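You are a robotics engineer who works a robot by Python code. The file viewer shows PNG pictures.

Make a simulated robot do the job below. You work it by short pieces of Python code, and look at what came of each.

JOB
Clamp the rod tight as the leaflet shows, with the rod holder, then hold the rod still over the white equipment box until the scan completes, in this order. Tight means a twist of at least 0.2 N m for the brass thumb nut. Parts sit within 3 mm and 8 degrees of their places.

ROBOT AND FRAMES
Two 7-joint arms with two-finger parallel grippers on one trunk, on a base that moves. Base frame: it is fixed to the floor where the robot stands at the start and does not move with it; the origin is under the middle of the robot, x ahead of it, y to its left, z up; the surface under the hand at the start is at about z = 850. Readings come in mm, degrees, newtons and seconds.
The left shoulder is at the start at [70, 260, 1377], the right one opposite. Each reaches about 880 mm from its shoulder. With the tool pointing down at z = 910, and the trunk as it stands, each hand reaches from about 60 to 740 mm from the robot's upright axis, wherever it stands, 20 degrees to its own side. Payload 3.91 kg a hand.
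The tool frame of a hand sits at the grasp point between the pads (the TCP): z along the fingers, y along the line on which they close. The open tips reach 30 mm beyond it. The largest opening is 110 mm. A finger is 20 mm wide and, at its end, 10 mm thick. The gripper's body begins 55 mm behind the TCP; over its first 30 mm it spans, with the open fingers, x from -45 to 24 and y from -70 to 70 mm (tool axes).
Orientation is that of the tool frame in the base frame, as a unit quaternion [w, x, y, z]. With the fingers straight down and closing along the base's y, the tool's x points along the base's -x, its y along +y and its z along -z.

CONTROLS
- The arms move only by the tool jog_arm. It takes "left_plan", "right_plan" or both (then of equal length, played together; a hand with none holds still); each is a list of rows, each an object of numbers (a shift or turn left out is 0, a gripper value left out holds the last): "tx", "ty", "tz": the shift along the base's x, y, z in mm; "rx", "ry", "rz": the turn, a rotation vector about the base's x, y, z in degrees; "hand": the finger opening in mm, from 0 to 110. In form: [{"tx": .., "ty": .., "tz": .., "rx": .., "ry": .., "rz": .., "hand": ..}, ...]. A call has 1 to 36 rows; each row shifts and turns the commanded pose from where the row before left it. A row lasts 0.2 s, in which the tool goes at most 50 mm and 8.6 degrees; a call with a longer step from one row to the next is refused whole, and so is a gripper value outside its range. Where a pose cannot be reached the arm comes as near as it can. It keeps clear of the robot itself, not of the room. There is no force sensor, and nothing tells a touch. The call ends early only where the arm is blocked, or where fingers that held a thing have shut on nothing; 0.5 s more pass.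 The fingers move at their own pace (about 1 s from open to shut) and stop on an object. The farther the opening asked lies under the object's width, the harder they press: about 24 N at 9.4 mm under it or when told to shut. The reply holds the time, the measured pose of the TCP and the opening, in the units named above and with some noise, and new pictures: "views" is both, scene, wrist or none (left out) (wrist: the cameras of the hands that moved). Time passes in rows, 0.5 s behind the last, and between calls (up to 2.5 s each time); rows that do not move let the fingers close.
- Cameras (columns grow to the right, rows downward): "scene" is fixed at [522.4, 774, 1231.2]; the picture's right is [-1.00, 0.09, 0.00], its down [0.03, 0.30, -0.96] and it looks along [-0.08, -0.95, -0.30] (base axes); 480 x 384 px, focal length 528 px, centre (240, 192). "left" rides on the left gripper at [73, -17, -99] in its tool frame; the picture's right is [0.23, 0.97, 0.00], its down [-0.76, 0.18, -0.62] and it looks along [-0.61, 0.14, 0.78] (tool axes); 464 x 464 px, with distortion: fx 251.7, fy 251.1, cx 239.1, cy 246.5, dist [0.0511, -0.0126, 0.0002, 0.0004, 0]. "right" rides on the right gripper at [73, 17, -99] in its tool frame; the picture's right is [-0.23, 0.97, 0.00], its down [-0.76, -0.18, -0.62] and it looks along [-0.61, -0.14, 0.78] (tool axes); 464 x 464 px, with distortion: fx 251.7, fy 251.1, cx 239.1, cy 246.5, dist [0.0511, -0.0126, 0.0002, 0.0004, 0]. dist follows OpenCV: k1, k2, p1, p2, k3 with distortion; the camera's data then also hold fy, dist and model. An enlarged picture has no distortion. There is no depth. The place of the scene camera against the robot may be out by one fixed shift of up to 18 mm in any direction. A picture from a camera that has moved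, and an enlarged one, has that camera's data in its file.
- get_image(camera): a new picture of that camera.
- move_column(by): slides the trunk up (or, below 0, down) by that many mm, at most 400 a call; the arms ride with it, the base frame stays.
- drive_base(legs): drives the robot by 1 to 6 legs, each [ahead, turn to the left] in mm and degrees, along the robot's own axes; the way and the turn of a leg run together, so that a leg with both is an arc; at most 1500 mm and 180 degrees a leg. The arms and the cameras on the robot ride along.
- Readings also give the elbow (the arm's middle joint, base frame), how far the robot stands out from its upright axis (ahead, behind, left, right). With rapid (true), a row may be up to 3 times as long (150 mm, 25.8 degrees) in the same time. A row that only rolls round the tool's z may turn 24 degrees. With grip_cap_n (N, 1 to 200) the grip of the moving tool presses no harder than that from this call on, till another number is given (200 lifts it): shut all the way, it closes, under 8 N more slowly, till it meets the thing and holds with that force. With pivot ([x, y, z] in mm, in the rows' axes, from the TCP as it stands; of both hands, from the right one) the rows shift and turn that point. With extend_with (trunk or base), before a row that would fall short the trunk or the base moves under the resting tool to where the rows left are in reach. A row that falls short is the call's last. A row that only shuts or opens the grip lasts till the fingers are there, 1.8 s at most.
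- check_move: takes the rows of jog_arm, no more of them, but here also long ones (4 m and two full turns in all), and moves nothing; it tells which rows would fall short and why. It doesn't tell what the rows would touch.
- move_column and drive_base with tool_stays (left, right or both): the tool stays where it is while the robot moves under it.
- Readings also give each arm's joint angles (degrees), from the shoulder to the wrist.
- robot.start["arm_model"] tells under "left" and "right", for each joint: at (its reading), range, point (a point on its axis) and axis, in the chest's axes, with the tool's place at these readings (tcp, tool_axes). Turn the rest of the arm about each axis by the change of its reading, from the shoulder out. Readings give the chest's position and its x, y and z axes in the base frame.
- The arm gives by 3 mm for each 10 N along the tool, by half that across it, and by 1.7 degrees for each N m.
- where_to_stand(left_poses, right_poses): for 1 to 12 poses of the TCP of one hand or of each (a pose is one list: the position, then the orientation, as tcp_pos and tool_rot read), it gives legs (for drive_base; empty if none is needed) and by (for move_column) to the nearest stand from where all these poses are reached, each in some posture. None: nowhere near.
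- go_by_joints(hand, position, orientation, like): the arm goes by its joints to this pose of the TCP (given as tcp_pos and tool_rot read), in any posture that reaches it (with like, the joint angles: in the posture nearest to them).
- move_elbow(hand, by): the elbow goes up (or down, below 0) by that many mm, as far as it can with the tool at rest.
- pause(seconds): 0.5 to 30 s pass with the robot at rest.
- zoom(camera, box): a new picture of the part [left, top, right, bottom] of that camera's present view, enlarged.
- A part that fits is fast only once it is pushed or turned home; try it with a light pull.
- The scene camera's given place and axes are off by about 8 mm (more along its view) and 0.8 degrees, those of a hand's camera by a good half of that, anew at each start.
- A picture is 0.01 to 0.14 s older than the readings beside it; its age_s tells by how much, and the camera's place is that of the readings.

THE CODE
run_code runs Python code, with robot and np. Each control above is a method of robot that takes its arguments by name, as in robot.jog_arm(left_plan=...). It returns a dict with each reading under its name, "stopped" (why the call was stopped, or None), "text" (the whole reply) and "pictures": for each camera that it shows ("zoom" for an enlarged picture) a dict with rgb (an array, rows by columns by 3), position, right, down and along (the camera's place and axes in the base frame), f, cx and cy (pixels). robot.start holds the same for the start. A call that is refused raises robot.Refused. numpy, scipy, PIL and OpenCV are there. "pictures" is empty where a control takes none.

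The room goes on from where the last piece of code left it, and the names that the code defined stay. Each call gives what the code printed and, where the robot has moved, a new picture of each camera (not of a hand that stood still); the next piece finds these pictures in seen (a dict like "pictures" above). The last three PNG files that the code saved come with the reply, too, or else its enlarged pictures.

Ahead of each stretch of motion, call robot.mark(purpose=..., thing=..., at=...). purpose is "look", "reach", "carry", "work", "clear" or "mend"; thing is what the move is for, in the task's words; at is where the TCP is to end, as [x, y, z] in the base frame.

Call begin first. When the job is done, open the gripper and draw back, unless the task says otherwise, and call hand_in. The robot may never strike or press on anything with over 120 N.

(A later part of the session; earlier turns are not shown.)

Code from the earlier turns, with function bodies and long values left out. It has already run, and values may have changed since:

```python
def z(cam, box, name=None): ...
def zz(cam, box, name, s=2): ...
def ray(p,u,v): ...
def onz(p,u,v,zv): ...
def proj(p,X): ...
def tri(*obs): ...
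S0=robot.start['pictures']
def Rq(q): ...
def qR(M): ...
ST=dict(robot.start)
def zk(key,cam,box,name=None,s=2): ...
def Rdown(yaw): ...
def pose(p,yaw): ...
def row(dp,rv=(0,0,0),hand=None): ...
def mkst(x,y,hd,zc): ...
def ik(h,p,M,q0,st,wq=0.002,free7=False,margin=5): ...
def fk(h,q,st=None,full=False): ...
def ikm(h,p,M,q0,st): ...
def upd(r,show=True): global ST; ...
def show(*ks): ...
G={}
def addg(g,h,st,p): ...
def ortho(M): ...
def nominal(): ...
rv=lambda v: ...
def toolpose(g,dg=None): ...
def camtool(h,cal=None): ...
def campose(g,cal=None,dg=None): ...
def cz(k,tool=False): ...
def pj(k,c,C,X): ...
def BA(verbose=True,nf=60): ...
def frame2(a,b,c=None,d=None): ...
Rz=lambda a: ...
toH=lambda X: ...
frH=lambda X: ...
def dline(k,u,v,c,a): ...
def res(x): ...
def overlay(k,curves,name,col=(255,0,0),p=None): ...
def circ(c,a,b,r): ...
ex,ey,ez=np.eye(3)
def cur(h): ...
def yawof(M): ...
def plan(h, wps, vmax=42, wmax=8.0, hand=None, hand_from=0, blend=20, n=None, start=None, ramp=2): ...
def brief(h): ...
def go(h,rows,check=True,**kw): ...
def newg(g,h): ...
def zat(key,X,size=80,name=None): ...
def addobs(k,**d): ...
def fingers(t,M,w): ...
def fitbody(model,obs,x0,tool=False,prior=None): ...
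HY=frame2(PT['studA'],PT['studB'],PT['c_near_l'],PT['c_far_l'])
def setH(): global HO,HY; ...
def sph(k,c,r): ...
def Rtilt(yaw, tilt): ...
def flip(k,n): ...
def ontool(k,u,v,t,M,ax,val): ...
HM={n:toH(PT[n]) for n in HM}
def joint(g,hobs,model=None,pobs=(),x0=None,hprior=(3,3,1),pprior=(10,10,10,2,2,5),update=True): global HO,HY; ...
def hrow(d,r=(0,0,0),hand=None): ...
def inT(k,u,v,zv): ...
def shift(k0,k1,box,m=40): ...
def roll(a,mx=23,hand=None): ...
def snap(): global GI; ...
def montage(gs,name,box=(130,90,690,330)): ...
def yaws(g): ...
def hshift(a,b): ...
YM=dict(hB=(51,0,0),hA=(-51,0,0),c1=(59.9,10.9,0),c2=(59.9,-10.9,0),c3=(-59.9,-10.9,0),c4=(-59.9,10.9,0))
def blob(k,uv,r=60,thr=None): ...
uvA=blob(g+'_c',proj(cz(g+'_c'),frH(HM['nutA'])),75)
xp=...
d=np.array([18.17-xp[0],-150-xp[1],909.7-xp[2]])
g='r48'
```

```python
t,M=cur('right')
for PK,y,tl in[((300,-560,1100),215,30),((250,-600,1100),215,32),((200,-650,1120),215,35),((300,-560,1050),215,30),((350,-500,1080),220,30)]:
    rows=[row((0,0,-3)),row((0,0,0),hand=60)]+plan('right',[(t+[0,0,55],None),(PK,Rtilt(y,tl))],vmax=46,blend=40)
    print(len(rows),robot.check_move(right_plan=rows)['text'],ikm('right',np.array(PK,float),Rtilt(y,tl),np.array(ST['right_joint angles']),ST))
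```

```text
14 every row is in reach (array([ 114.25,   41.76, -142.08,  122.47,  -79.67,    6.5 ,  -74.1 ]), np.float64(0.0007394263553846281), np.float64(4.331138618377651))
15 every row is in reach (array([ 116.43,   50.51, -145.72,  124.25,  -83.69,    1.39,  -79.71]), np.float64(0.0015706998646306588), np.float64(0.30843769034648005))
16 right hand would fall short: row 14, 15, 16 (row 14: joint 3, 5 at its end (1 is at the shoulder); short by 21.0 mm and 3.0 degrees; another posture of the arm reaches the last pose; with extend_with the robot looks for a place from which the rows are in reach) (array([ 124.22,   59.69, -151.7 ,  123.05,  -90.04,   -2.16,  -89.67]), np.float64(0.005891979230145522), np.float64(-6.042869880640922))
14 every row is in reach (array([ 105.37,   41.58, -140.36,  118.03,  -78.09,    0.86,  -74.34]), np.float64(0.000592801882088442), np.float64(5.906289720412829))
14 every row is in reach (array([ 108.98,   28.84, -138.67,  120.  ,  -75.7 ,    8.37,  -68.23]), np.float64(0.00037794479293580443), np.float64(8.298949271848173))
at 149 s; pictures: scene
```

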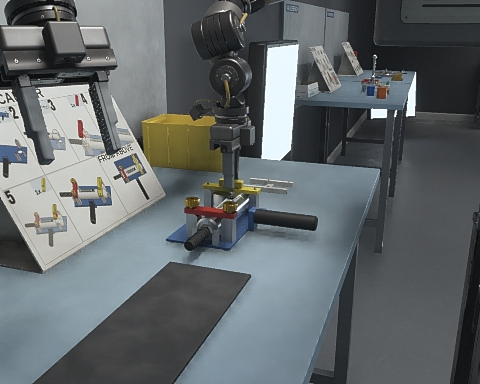

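```python
PK=np.array([290,-560,1100.])
robot.mark(purpose='clear',thing='yellow bar',at=PK.tolist())
rows=[row((0,0,-3.3)),row((0,0,0),hand=50)]+plan('right',[(t+[0,0,55],None),(PK,Rtilt(215,32))],vmax=46,blend=40)
r=go('right',rows)
newg('r49','right');zk('r49_all','right',[0,0,464,464]);flip('r49_all','a.png');zk('s_h49','scene',[160,170,270,258],'b.png')
```

```text
right t 152.8 pos [ 288.3 -559.8 1100. ] yaw -145.39 tilt [-24.97 -17.24] w 50.0 q [114.1, 40.8, -143.3, 123.4, -80.0, 6.9, -72.5] chest [107.2, -18.1, 1379.6] stopped None
at 153 s; pictures: scene, right, a.png, b.png
```

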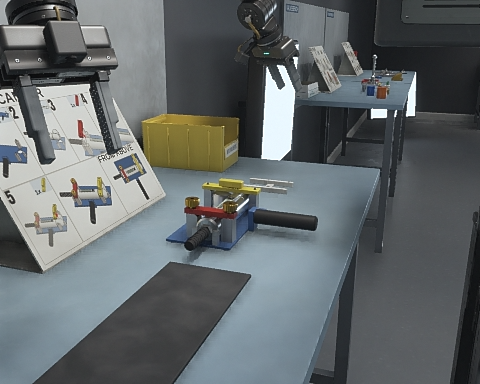

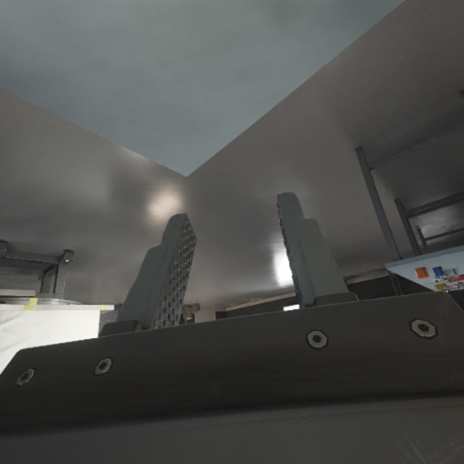

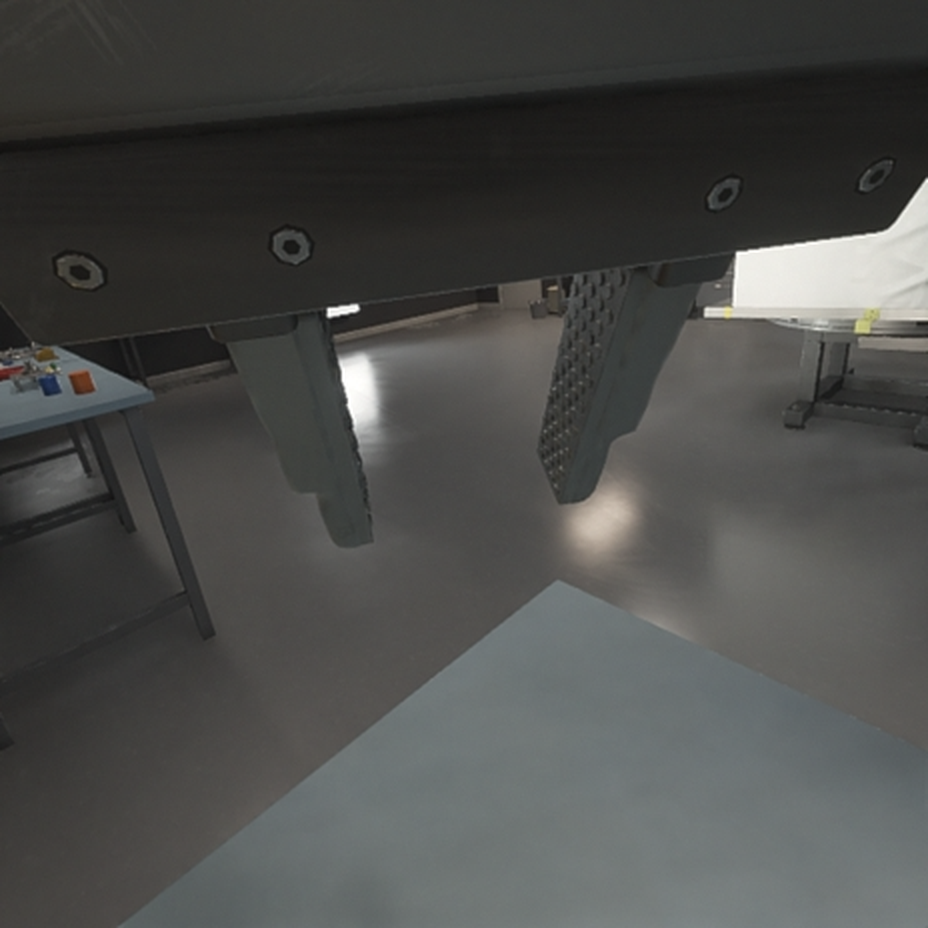

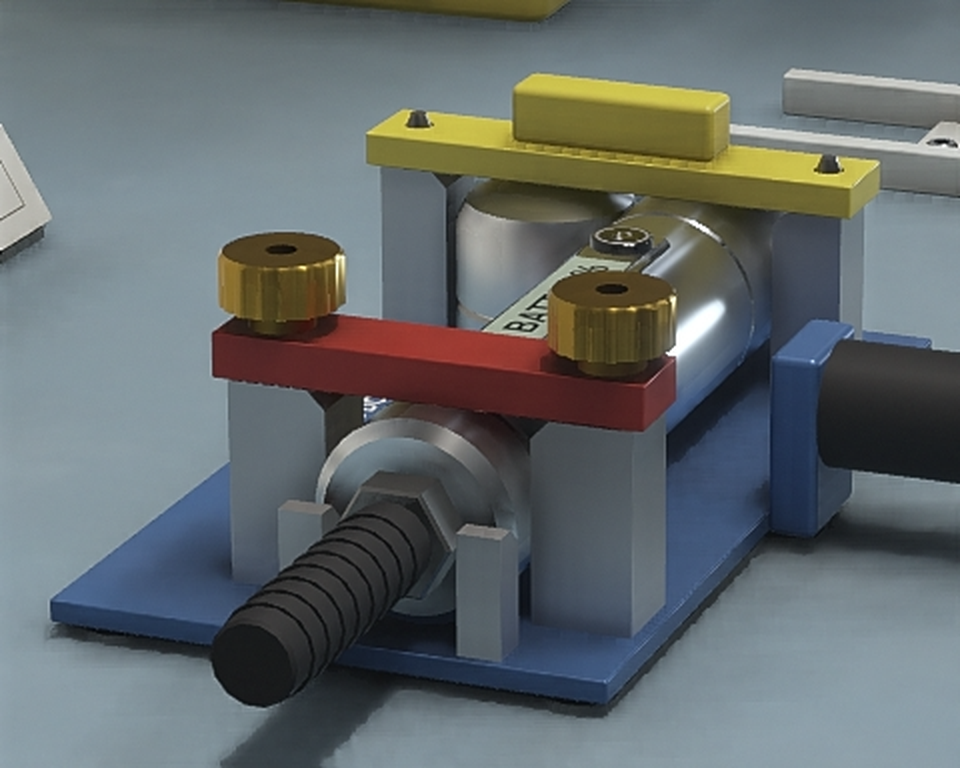

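```python
zk('r49_a','right',[0,230,140,370]);flip('r49_a','a.png')
p=G['r49']['pic'];print(onz(p,68,250,0),onz(p,3,240,0))
zk('l8_c','left',[150,280,250,380]);flip('l8_c','b.png')
zk('r49_b','right',[374,230,464,320]);flip('r49_b','c.png')
```

```text
[-2730.39    35.87     0.  ] [-2497.75   495.92     0.  ]
at 153 s; pictures: a.png, b.png, c.png
```

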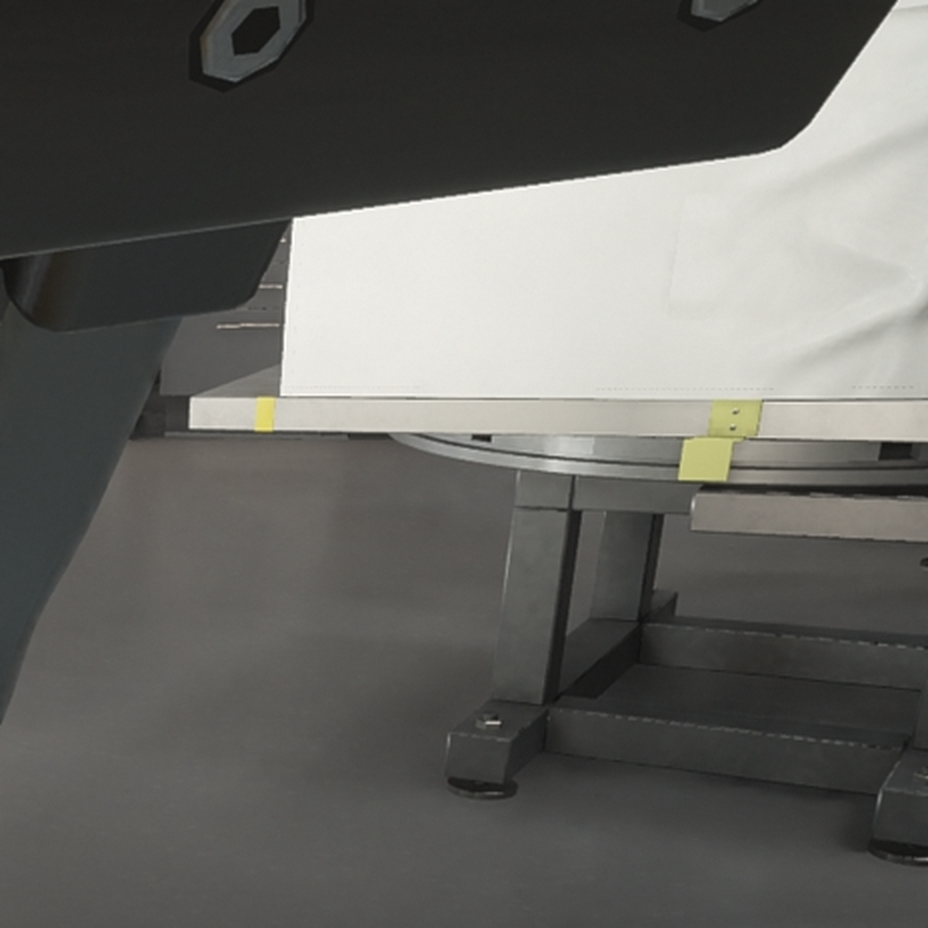

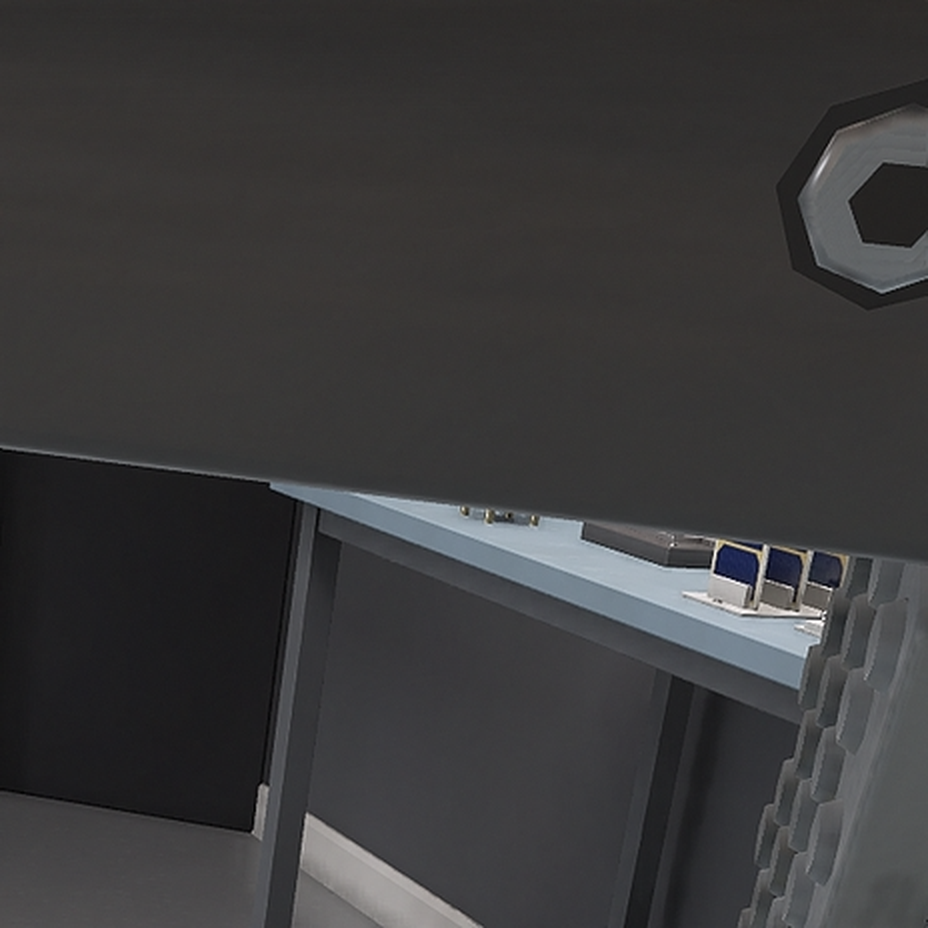

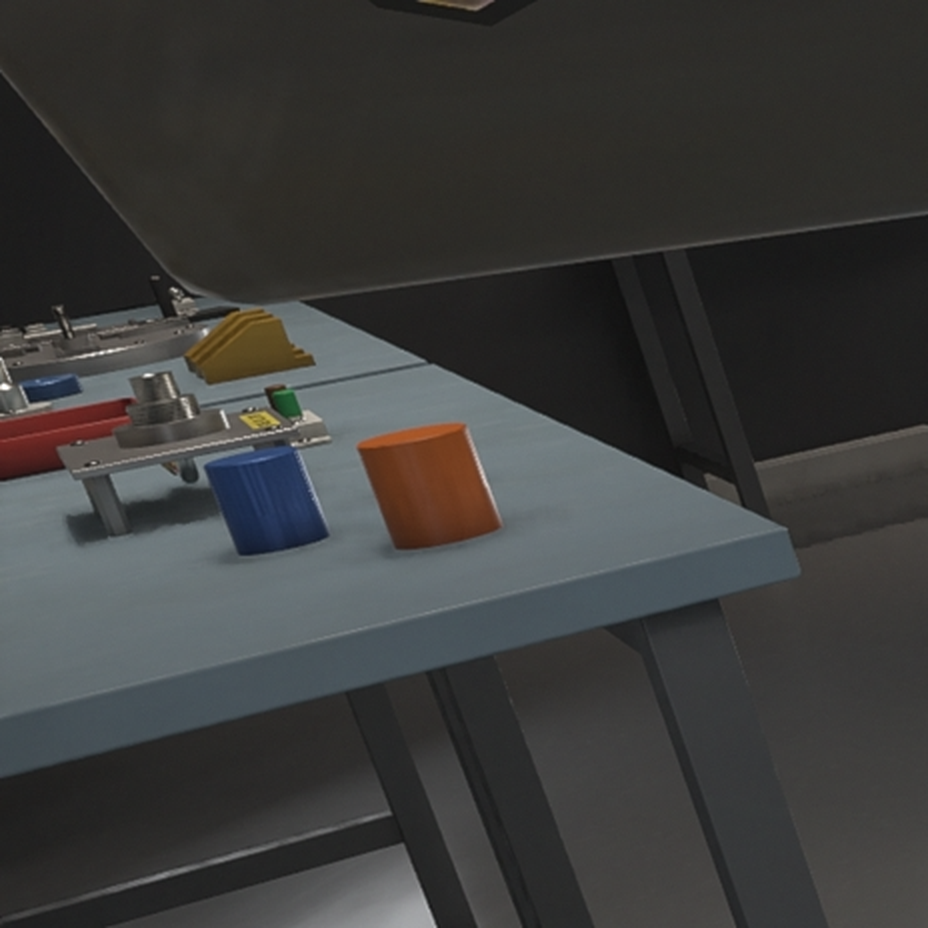

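```python
F=lambda u,v:(928-u,928-v)
la,ra=cz('l8_a'),cz('r49_a')
print('block',tri((la,*F(52,385)),(ra,*F(897,452))),'foot',tri((la,*F(295,868)),(ra,*F(912,850))))
for zv in(760,780,800):
    print(zv,[onz(la,*F(*q),zv)[:2] for q in[(178,322),(424,336),(620,203),(432,198),(0,320)]],[onz(ra,*F(*q),zv)[:2] for q in[(189,397),(281,396),(927,402)]])
print('leg',onz(la,*F(480,840),0))
for zv in(640,660,680):print(zv,[onz(la,*F(*q),zv)[:2] for q in[(436,452),(482,410),(0,442)]],onz(ra,*F(692,492),zv))
o,d=ray(ra,*F(920,5));print(o+d*(-2500-o[0])/d[0])
zk('r49_c','right',[0,320,80,400]);flip('r49_c','a.png')
```

```text
block (array([-2515.73,   393.32,   582.95]), [5.15, 5.15]) foot (array([-2558.14,   511.4 ,    -5.84]), [2.97, 2.97])
760 [array([-1831.73,   438.28]), array([-1734.44,   599.28]), array([-2683.78,  1008.65]), array([-2711.64,   811.34]), array([-1857.35,   321.86])] [array([-2139.97,  -470.23]), array([-2104.05,  -364.48]), array([-1827.45,   195.12])]
780 [array([-1706.14,   424.31]), array([-1613.66,   577.36]), array([-2516.11,   966.51]), array([-2542.59,   778.95]), array([-1730.5 ,   313.64])] [array([-2006.6 ,  -472.42]), array([-1972.57,  -372.23]), array([-1710.54,   157.91])]
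800 [array([-1580.56,   410.34]), array([-1492.88,   555.44]), array([-2348.43,   924.37]), array([-2373.54,   746.55]), array([-1603.65,   305.42])] [array([-1873.23,  -474.6 ]), array([-1841.09,  -379.99]), array([-1593.62,   120.69])]
leg [-2553.97   707.27     0.  ]
640 [array([-1826.81,   608.51]), array([-2016.58,   688.43]), array([-1959.95,   306.98])] [-2002.01    55.41   640.  ]
660 [array([-1730.12,   591.25]), array([-1912.66,   668.13]), array([-1858.19,   301.21])] [-1906.18    32.71   660.  ]
680 [array([-1633.43,   573.99]), array([-1808.74,   647.82]), array([-1756.43,   295.43])] [-1810.34    10.02   680.  ]
[-2500.     326.59  1132.1 ]
at 153 s; pictures: a.png
```

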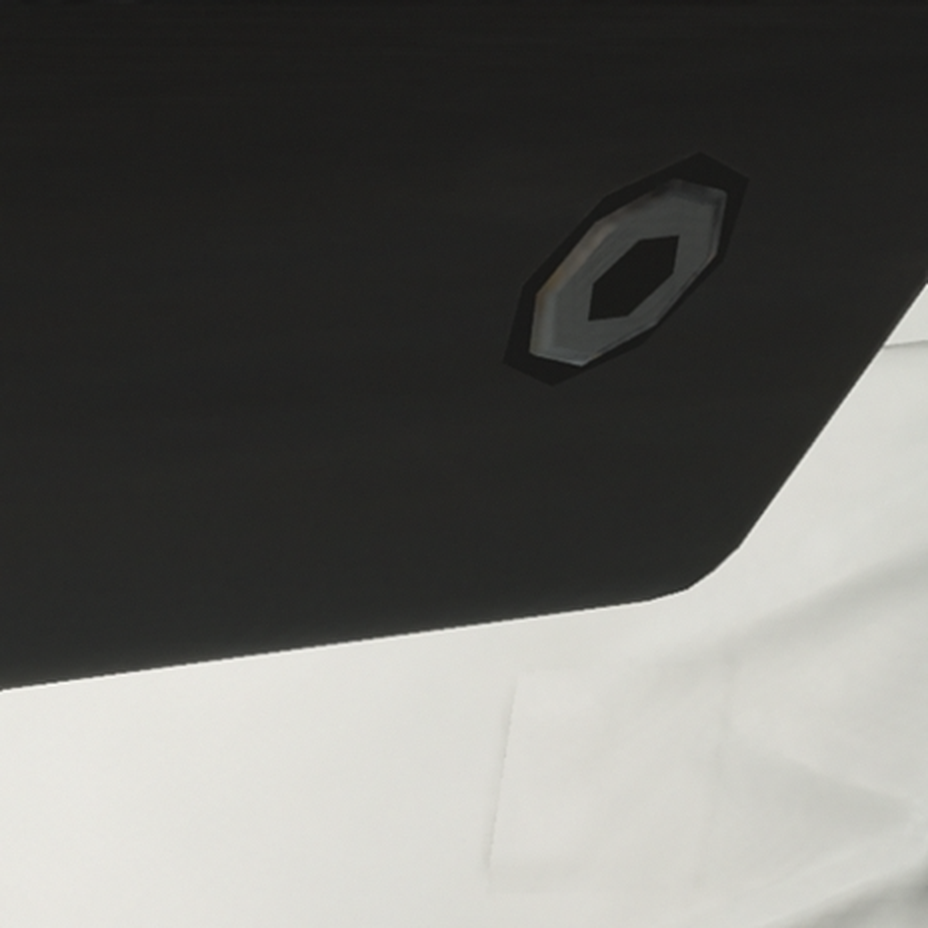

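```python
t,M=cur('right')
for dp,y,tl in[((0,0,0),215,46),((0,0,0),205,46),((30,0,0),210,46),((40,10,-20),210,46),((60,20,-20),205,47)]:
    rows=plan('right',[(t+dp,Rtilt(y,tl))],ramp=1)
    print(len(rows),robot.check_move(right_plan=rows)['text'])
```

```text
3 every row is in reach
4 every row is in reach
3 every row is in reach
3 every row is in reach
4 every row is in reach
at 153 s; pictures: scene
```

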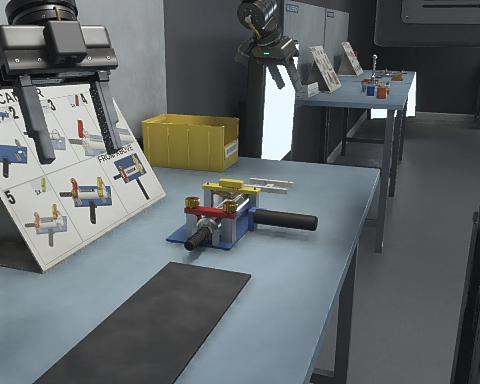

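```python
robot.mark(purpose='look',thing='white equipment box',at=t.tolist())
r=go('right',plan('right',[(t,Rtilt(208,47))],ramp=1))
newg('r50','right');zk('r50_a','right',[0,170,190,360]);flip('r50_a','a.png')
```

```text
right t 154.0 pos [ 288.3 -559.6 1100.1] yaw -151.69 tilt [-36.33 -19.77] w 50.0 q [108.9, 30.4, -146.9, 114.4, -83.4, 17.3, -69.1] chest [107.3, -18.2, 1379.8] stopped None
at 154 s; pictures: scene, right, a.png
```

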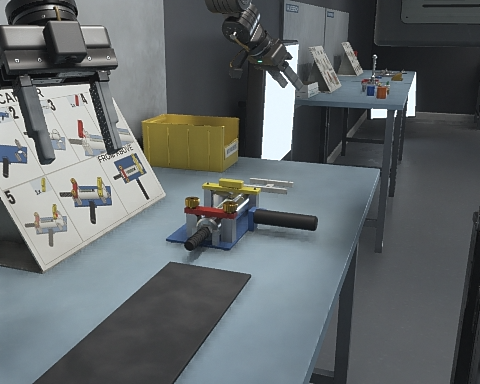

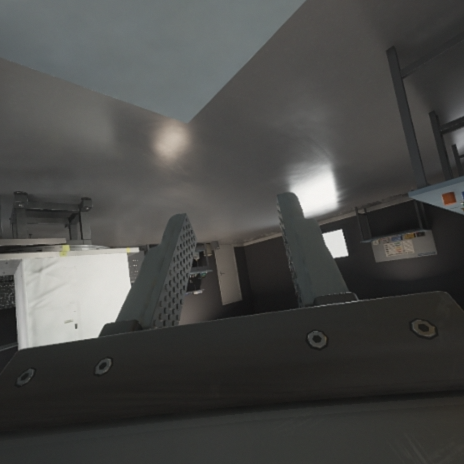

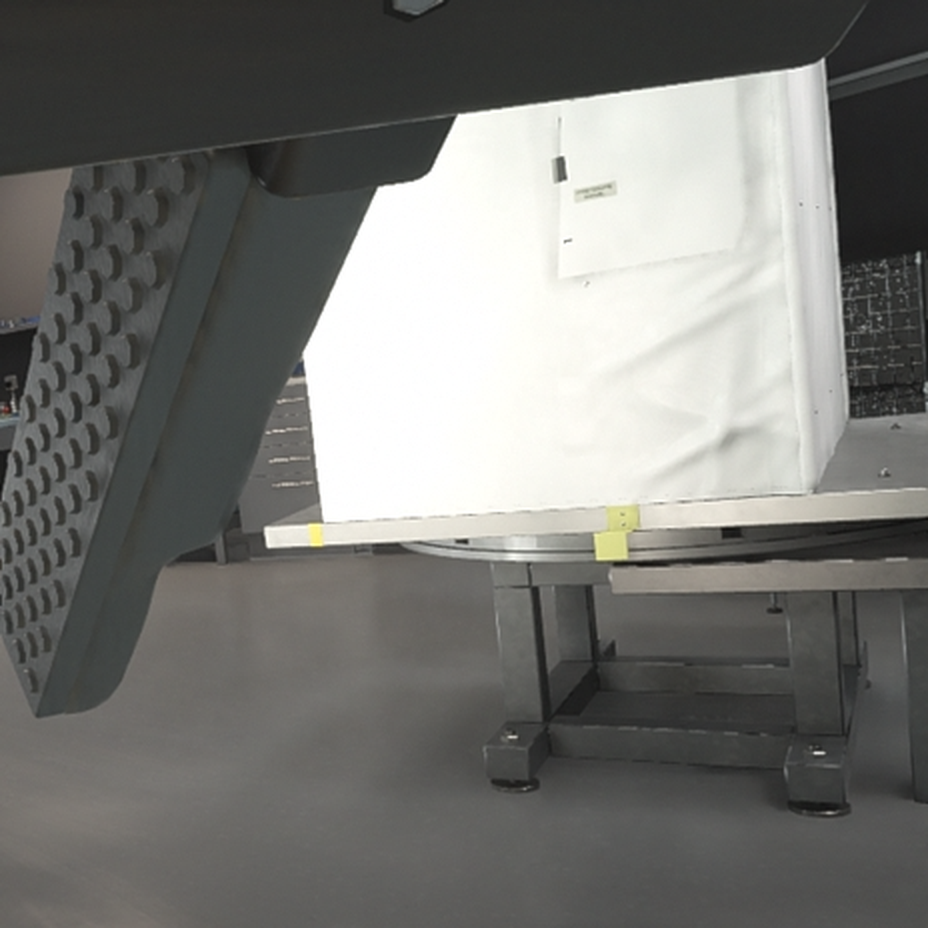

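```python
rb=cz('r50_a')
X,e=tri((la,*F(174,322)),(rb,*F(808,493)));print('near right bottom',X,e)
print([onz(la,*F(*q),X[2])[:2] for q in[(424,336),(620,203),(432,198)]],[onz(rb,*F(*q),X[2])[:2] for q in[(264,527),(324,523)]])
o,d=ray(rb,*F(785,70));print(o+d*(X[0]-o[0])/d[0])
zk('r50_b','right',[10,275,100,365]);flip('r50_b','a.png')
zk('r50_c','right',[350,195,450,295]);flip('r50_c','b.png')
zk('r50_d','right',[175,230,255,310]);flip('r50_d','c.png')
```

```text
near right bottom [-2468.3    505.67   654.75] [3.89, 3.89]
[array([-2370.04,   714.64]), array([-3566.14,  1230.41]), array([-3601.24,   981.82])] [array([-2837.2,  -454.8]), array([-2786.85,  -322.6 ])]
[-2468.3    518.89  1438.65]
at 154 s; pictures: a.png, b.png, c.png
```

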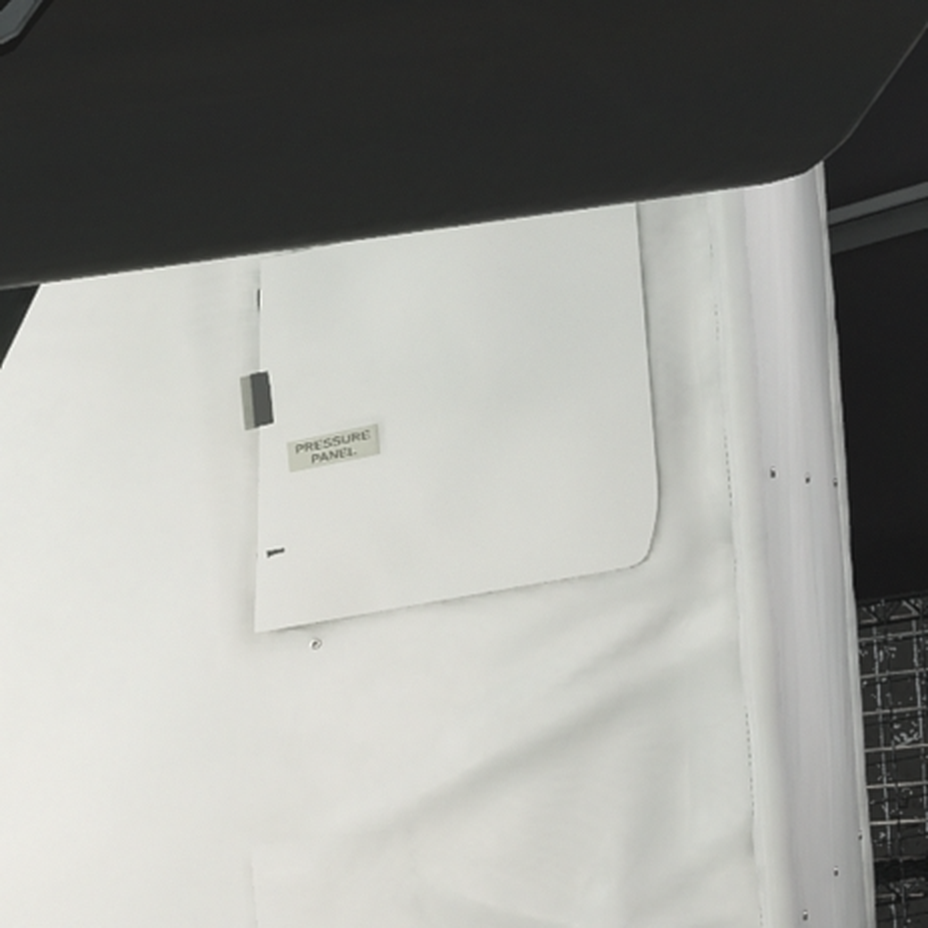

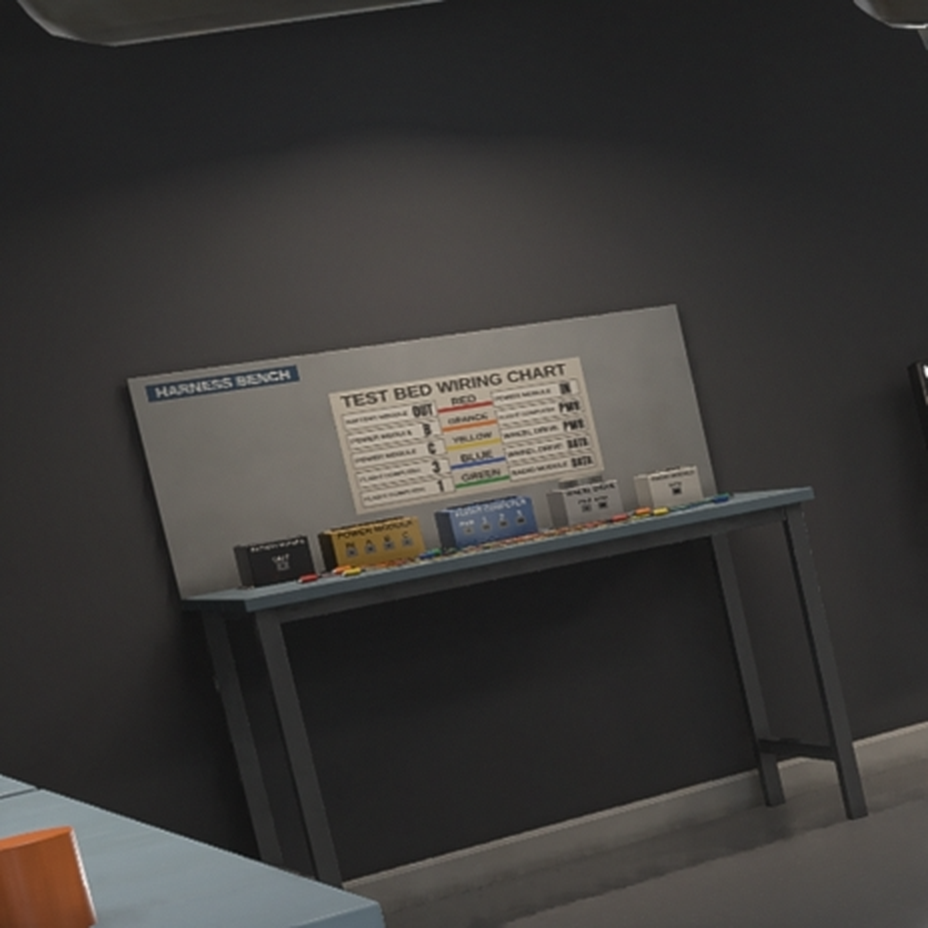

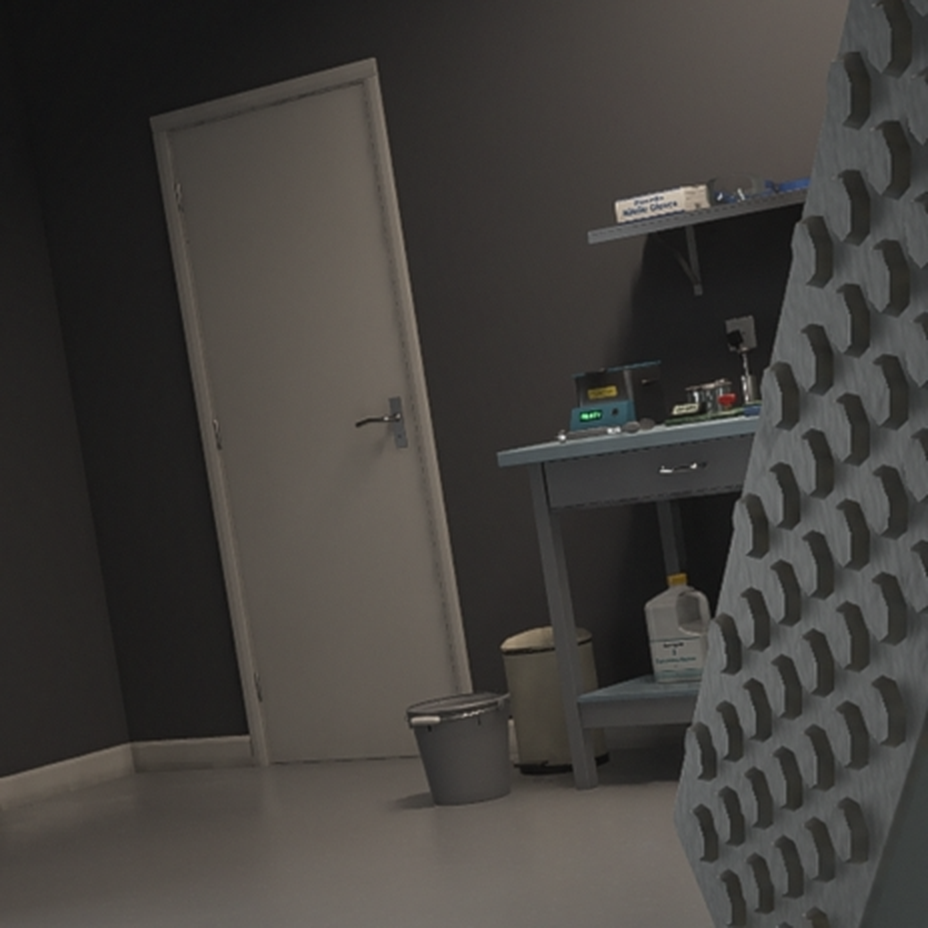

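```python
t,M=cur('right')
for dp,y,tl in[((0,0,0),208,59),((0,0,0),212,59),((30,0,0),210,59),((0,0,-30),210,59),((30,20,-30),210,59)]:
    rows=plan('right',[(t+dp,Rtilt(y,tl))],ramp=1)
    print(len(rows),robot.check_move(right_plan=rows)['text'])
```

```text
3 right hand would fall short: row 1, 2, 3 (row 1: joint 3, 5 at its end (1 is at the shoulder); short by 1.0 mm and 3.0 degrees; another posture of the arm reaches the last pose; with extend_with the robot looks for a place from which the rows are in reach)
3 right hand would fall short: row 1, 2, 3 (row 1: joint 3, 5 at its end (1 is at the shoulder); short by 1.0 mm and 3.0 degrees; another posture of the arm reaches the last pose; with extend_with the robot looks for a place from which the rows are in reach)
3 right hand would fall short: row 1, 2, 3 (row 1: joint 3, 5 at its end (1 is at the shoulder); short by 7.0 mm and 3.0 degrees; another posture of the arm reaches the last pose; with extend_with the robot looks for a place from which the rows are in reach)
3 right hand would fall short: row 1, 2, 3 (row 1: joint 3, 5 at its end (1 is at the shoulder); short by 6.0 mm and 3.0 degrees; another posture of the arm reaches the last pose; with extend_with the robot looks for a place from which the rows are in reach)
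3 right hand would fall short: row 1, 2, 3 (row 1: joint 3, 5 at its end (1 is at the shoulder); short by 8.0 mm and 3.0 degrees; the last pose is in reach with the trunk moved by -700.0 mm; with extend_with the robot looks for a place from which the rows are in reach)
at 154 s; pictures: scene
```

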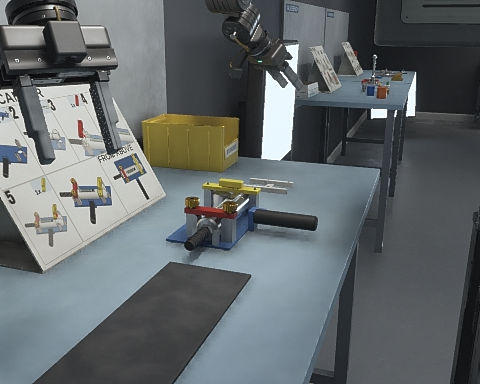

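```python
def pix(h,t,M,X):
    c,C=camtool(h);p=dict(S0[h]);C=M@C;p.update(position=t+M@c,right=C[:,0],down=C[:,1],along=C[:,2]);return proj(p,X)
best=None
for ph in(-20,-14,14,20):
    M2=M@Rz(ph);o=[pix('right',t,M2,X) for X in[(-2640,50,1500),(-2640,50,1800),(-2787,-323,1500),(-2787,-323,1800)]];print(ph,o)
    if abs(ph)==14 and (best is None or o[1][1]<best[1]):best=(ph,o[1][1])
r=go('right',[row((0,0,0),M[:,2]*best[0]/2)]*2)
newg('r51','right');zk('r51_a','right',[0,205,160,365]);flip('r51_a','a.png')
```

```text
-20 [array([-16.4 , 296.53]), array([-23.76, 333.19]), array([ 42.39, 294.92]), array([ 36.77, 326.47])]
-14 [array([ 19.8 , 312.13]), array([ 16.03, 346.82]), array([ 72.05, 306.99]), array([ 69.4 , 337.23])]
14 [array([158.25, 351.58]), array([165.93, 379.81]), array([192.14, 336.55]), array([199.82, 362.27])]
20 [array([184.17, 355.06]), array([193.87, 382.38]), array([215.8 , 338.49]), array([225.45, 363.54])]
right t 154.8 pos [ 288.5 -559.6 1099.8] yaw -141.61 tilt [-36.29 -19.8 ] w 50.0 q [109.2, 30.1, -147.3, 114.4, -83.1, 17.5, -83.6] chest [107.1, -17.9, 1379.8] stopped None
at 155 s; pictures: scene, right, a.png
```

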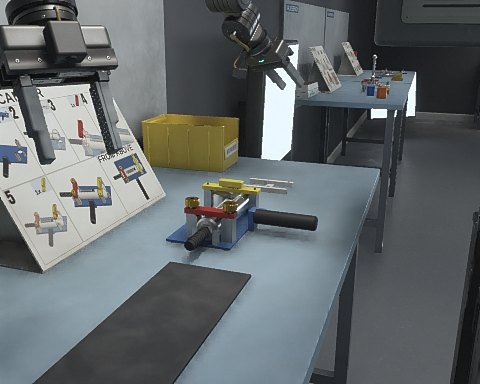

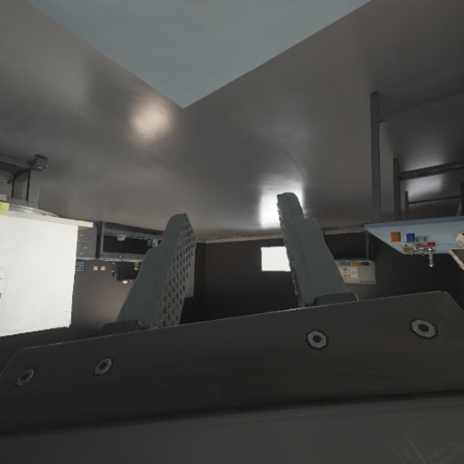

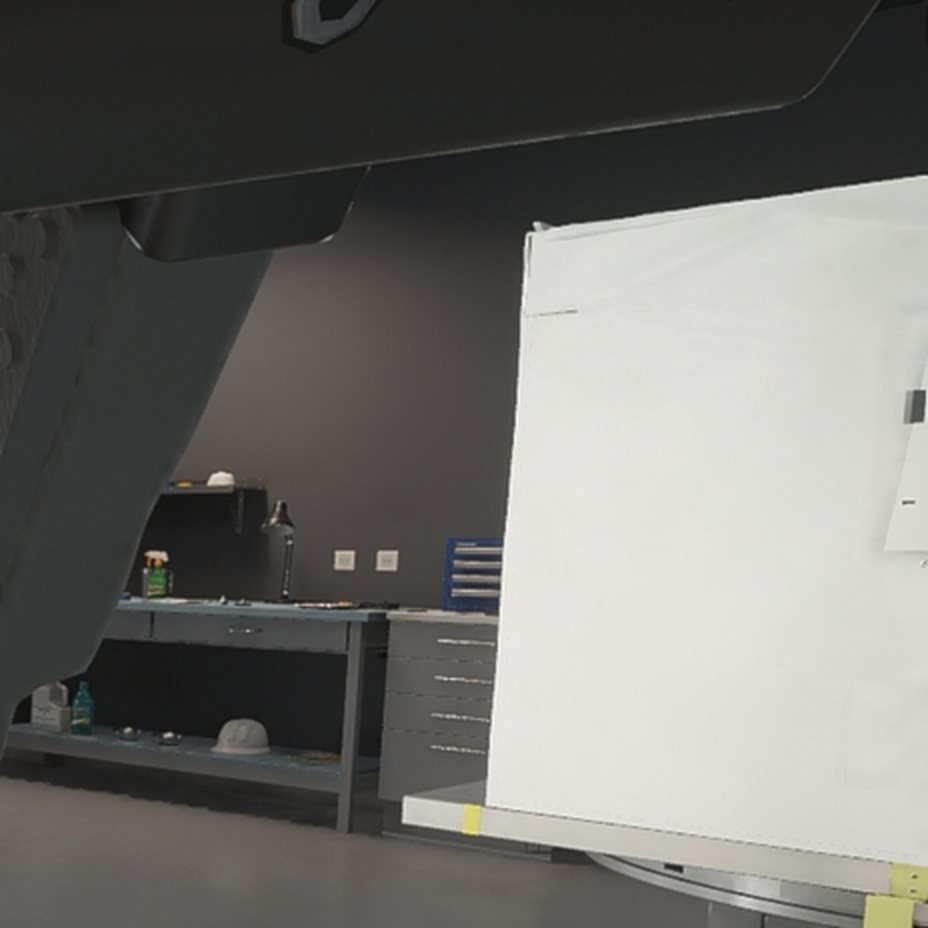

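```python
rc=cz('r51_a')
B0=onz(rc,*F(487,808),654.75);print(B0)
nb=Rz(-22)@ex
for q in[(526,234),(925,176),(538,222)]:
    o,d=ray(rc,*F(*q));print(o+d*((B0-o)@nb)/(d@nb))
zk('r51_b','right',[10,280,90,360]);flip('r51_b','a.png')
```

```text
[-2781.1   -327.28   654.75]
[-2784.02  -334.51  1687.02]
[-2586.43   154.55  1692.42]
[-2777.48  -318.31  1705.09]
at 155 s; pictures: a.png
```

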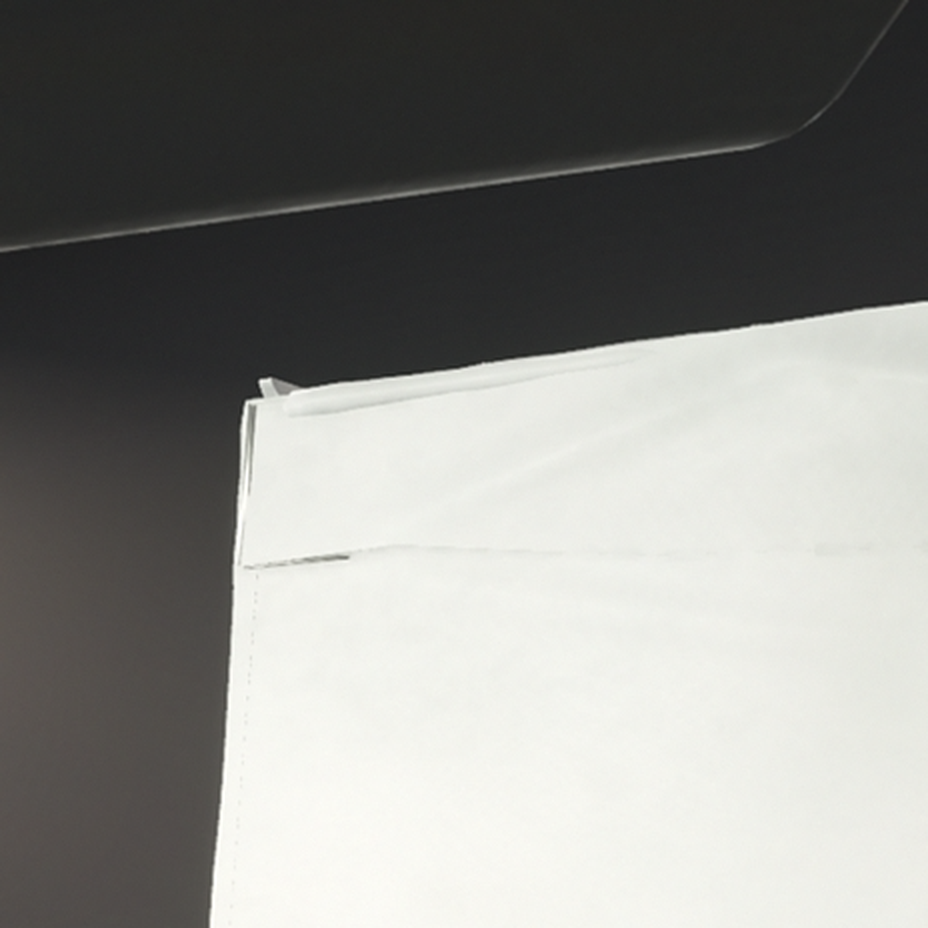

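```python
zk('s_h51','scene',[170,170,260,242],'a.png');zk('s_hh51','scene',[235,185,335,265],'b.png')
Mg=Rtilt(HY,47);TG=frH([-90,-80.2,889])
print(TG,Mg[:,2],Mg[:,0])
for h in('left','right'):
    print(h,robot.where_to_stand(**{h+'_poses':[TG.tolist()+qR(Mg)]})['text'].replace('\n',' '))
    sg=-1 if h=='left' else 1
    for back in(0,100,200):
        st=mkst(107-back*.942,-19+back*.335,-19.6,1380)
        q,e,m=ikm(h,TG,Mg,np.array([50,20,-110,110,-60,30,sg*130.]),st);print('  pick',back,q,round(e),round(m),fk(h,q,st,True)[2][3])
    for x_,y_,z_,tl in[(550,150,1830,47),(550,0,1830,47),(500,150,1830,47),(550,250,1830,47),(550,150,1830,57),(550,150,1900,57)]:
        st=mkst(0,0,0,1428)
        for q0 in([130,20,-60,60,-40,60,sg*130.],[130,20,0,60,0,90,sg*90.],[130,20,-120,60,-60,60,sg*130.]):
            q,e,m=ikm(h,np.array([x_,-sg*y_,z_]),Rtilt(0,tl),np.array(q0),st);print('  scan',x_,y_,z_,tl,q,round(e),round(m),fk(h,q,st,True)[2][3])
```

```text
[ 374.47 -148.17  889.  ] [ 0.67 -0.3  -0.68] [-0.62  0.28 -0.73]
left legs: [] by: 0.0
  pick 0 [  57.61  -42.77 -157.63   96.02 -102.45  -48.7   -96.54] 0 -20 [ 371.23 -118.53 1211.4 ]
  pick 100 [  65.97  -26.28 -140.22   90.04  -87.76  -60.85 -130.31] 0 -4 [ 379.05  -36.13 1223.76]
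  pick 200 [  59.15   -0.21 -111.5    85.39  -39.85  -74.09 -212.02] 0 23 [ 362.07  134.46 1176.32]
  scan 550 150 1830 47 [ 164.98   -9.59 -157.86   39.18  -55.81   71.65 -215.5 ] 0 -11 [ 193.61  186.06 1779.07]
  scan 550 150 1830 47 [ 148.04   -2.85 -164.27    6.55   72.13  105.64 -102.65] 0 -18 [ 294.87  233.42 1732.53]
  scan 550 150 1830 47 [ 164.98   -9.59 -157.86   39.18  -55.81   71.65 -215.5 ] 0 -11 [ 193.61  186.06 1779.07]
  scan 550 0 1830 47 [ 159.89  -22.47 -169.37   25.7   -15.27   85.07 -170.52] 1 -22 [ 217.83  110.7  1743.87]
  scan 550 0 1830 47 [ 151.47  -18.93 -172.88    9.65   27.39   94.6  -132.64] 1 -26 [ 267.11  134.22 1726.75]
  scan 550 0 1830 47 [ 159.89  -22.47 -169.37   25.7   -15.27   85.07 -170.53] 1 -22 [ 217.83  110.7  1743.87]
  scan 500 150 1830 47 [ 169.27   -7.58 -146.48   41.76  -76.2    65.13 -229.72] 0 1 [ 164.54  193.77 1789.52]
  scan 500 150 1830 47 [ 154.35   -0.24 -150.14   20.33   90.92  118.31  -79.02] 0 -7 [ 257.71  243.63 1757.44]
  scan 500 150 1830 47 [ 169.27   -7.58 -146.48   41.76  -76.2    65.13 -229.72] 0 1 [ 164.54  193.77 1789.52]
  scan 550 250 1830 47 [ 164.5    -0.74 -156.94   38.98  -65.48   67.92 -232.06] 0 -10 [ 198.23  243.61 1784.85]
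  scan 550 250 1830 47 [ 147.85    6.6  -160.6     7.74   79.88  110.61 -103.49] 0 -17 [ 295.14  293.88 1731.7 ]
  scan 550 250 1830 47 [ 164.5    -0.74 -156.94   38.98  -65.48   67.92 -232.06] 0 -10 [ 198.23  243.61 1784.85]
  scan 550 150 1830 57 [ 164.99    0.39 -126.87   48.18  -74.05   37.56 -222.82] 0 5 [ 185.68  238.42 1788.84]
  scan 550 150 1830 57 [ 144.96   -3.66 -159.29   -0.06   95.29  110.92  -81.44] 1 -25 [ 309.86  225.54 1720.02]
  scan 550 150 1830 57 [ 162.99    0.33 -121.43   44.17  -79.62   33.41 -227.59] 0 4 [ 195.92  236.36 1785.26]
  scan 550 150 1900 57 [ 164.7   -10.79 -166.8    29.96  -37.19   74.51 -201.95] 0 -20 [ 196.57  182.81 1777.31]
  scan 550 150 1900 57 [ 150.7    -4.77 -175.95    0.39   44.6    94.89 -130.49] 1 -29 [ 281.16  226.97 1741.58]
  scan 550 150 1900 57 [ 164.7   -10.79 -166.8    29.96  -37.19   74.51 -201.95] 0 -20 [ 196.57  182.81 1777.31]
right legs: [] by: 0.0
  pick 0 [  44.95    5.16 -124.28  111.4    -6.88 -111.33  134.21] 0 4 [ 323.38 -380.93 1099.44]
  pick 100 [  47.47   10.61 -111.22  104.52  -14.56  -97.99  128.82] 0 17 [ 232.24 -383.33 1116.88]
  pick 200 [  50.58   11.4  -102.43   92.71  -18.62  -83.97  123.98] 0 31 [ 152.33 -358.94 1135.66]
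  scan 550 150 1830 47 [ 164.98   -9.5  -157.83   39.17  -55.93   71.62  144.35] 0 -11 [ 193.78 -185.69 1779.19]
  scan 550 150 1830 47 [147.55 -16.73 165.69   4.79 -71.84 108.01 122.91] 0 -20 [ 290.83 -158.13 1719.54]
  scan 550 150 1830 47 [ 164.98   -9.5  -157.83   39.17  -55.93   71.62  144.35] 0 -11 [ 193.78 -185.69 1779.19]
  scan 550 0 1830 47 [ 159.94  -22.4  -169.32   25.78  -15.46   85.02  189.27] 1 -22 [ 217.73 -110.19 1744.11]
  scan 550 0 1830 47 [146.89 -25.46 178.9   -0.79 -27.01 100.51 178.39] 3 -32 [ 282.55  -97.59 1697.46]
  scan 550 0 1830 47 [ 159.94  -22.4  -169.32   25.78  -15.46   85.02  189.27] 1 -22 [ 217.73 -110.19 1744.11]
  scan 500 150 1830 47 [ 169.27   -7.45 -146.39   41.77  -76.31   65.03  130.15] 0 1 [ 164.66 -193.59 1789.69]
  scan 500 150 1830 47 [154.94 -20.25 153.18  20.44 -90.96 121.65  99.36] 0 -7 [ 247.32 -141.91 1742.29]
  scan 500 150 1830 47 [ 169.27   -7.45 -146.39   41.77  -76.31   65.03  130.15] 0 1 [ 164.66 -193.59 1789.69]
  scan 550 250 1830 47 [ 164.5    -0.65 -156.95   38.95  -65.54   67.92  127.83] 0 -10 [ 198.4  -243.24 1784.92]
  scan 550 250 1830 47 [147.83  -8.42 160.74   7.6  -79.83 110.84 105.4 ] 0 -17 [ 294.72 -214.45 1730.56]
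  scan 550 250 1830 47 [ 164.5    -0.65 -156.95   38.95  -65.54   67.92  127.83] 0 -10 [ 198.4  -243.24 1784.92]
  scan 550 150 1830 57 [ 165.01    0.53 -126.83   48.26  -74.05   37.51  137.16] 0 5 [ 185.7  -238.35 1788.98]
  scan 550 150 1830 57 [144.94 -17.19 158.79  -0.02 -95.34 110.69 102.24] 1 -25 [ 303.06 -158.6  1710.01]
  scan 550 150 1830 57 [ 165.01    0.53 -126.83   48.26  -74.06   37.51  137.16] 0 5 [ 185.71 -238.35 1788.98]
  scan 550 150 1900 57 [ 164.71  -10.71 -166.78   29.96  -37.27   74.5   157.94] 0 -20 [ 196.69 -182.41 1777.44]
  scan 550 150 1900 57 [150.1  -14.13 176.35  -1.1  -43.89  95.88 150.19] 1 -29 [ 279.84 -169.28 1731.11]
  scan 550 150 1900 57 [ 164.71  -10.71 -166.78   29.96  -37.27   74.5   157.94] 0 -20 [ 196.69 -182.41 1777.44]
at 155 s; pictures: scene, a.png, b.png
```

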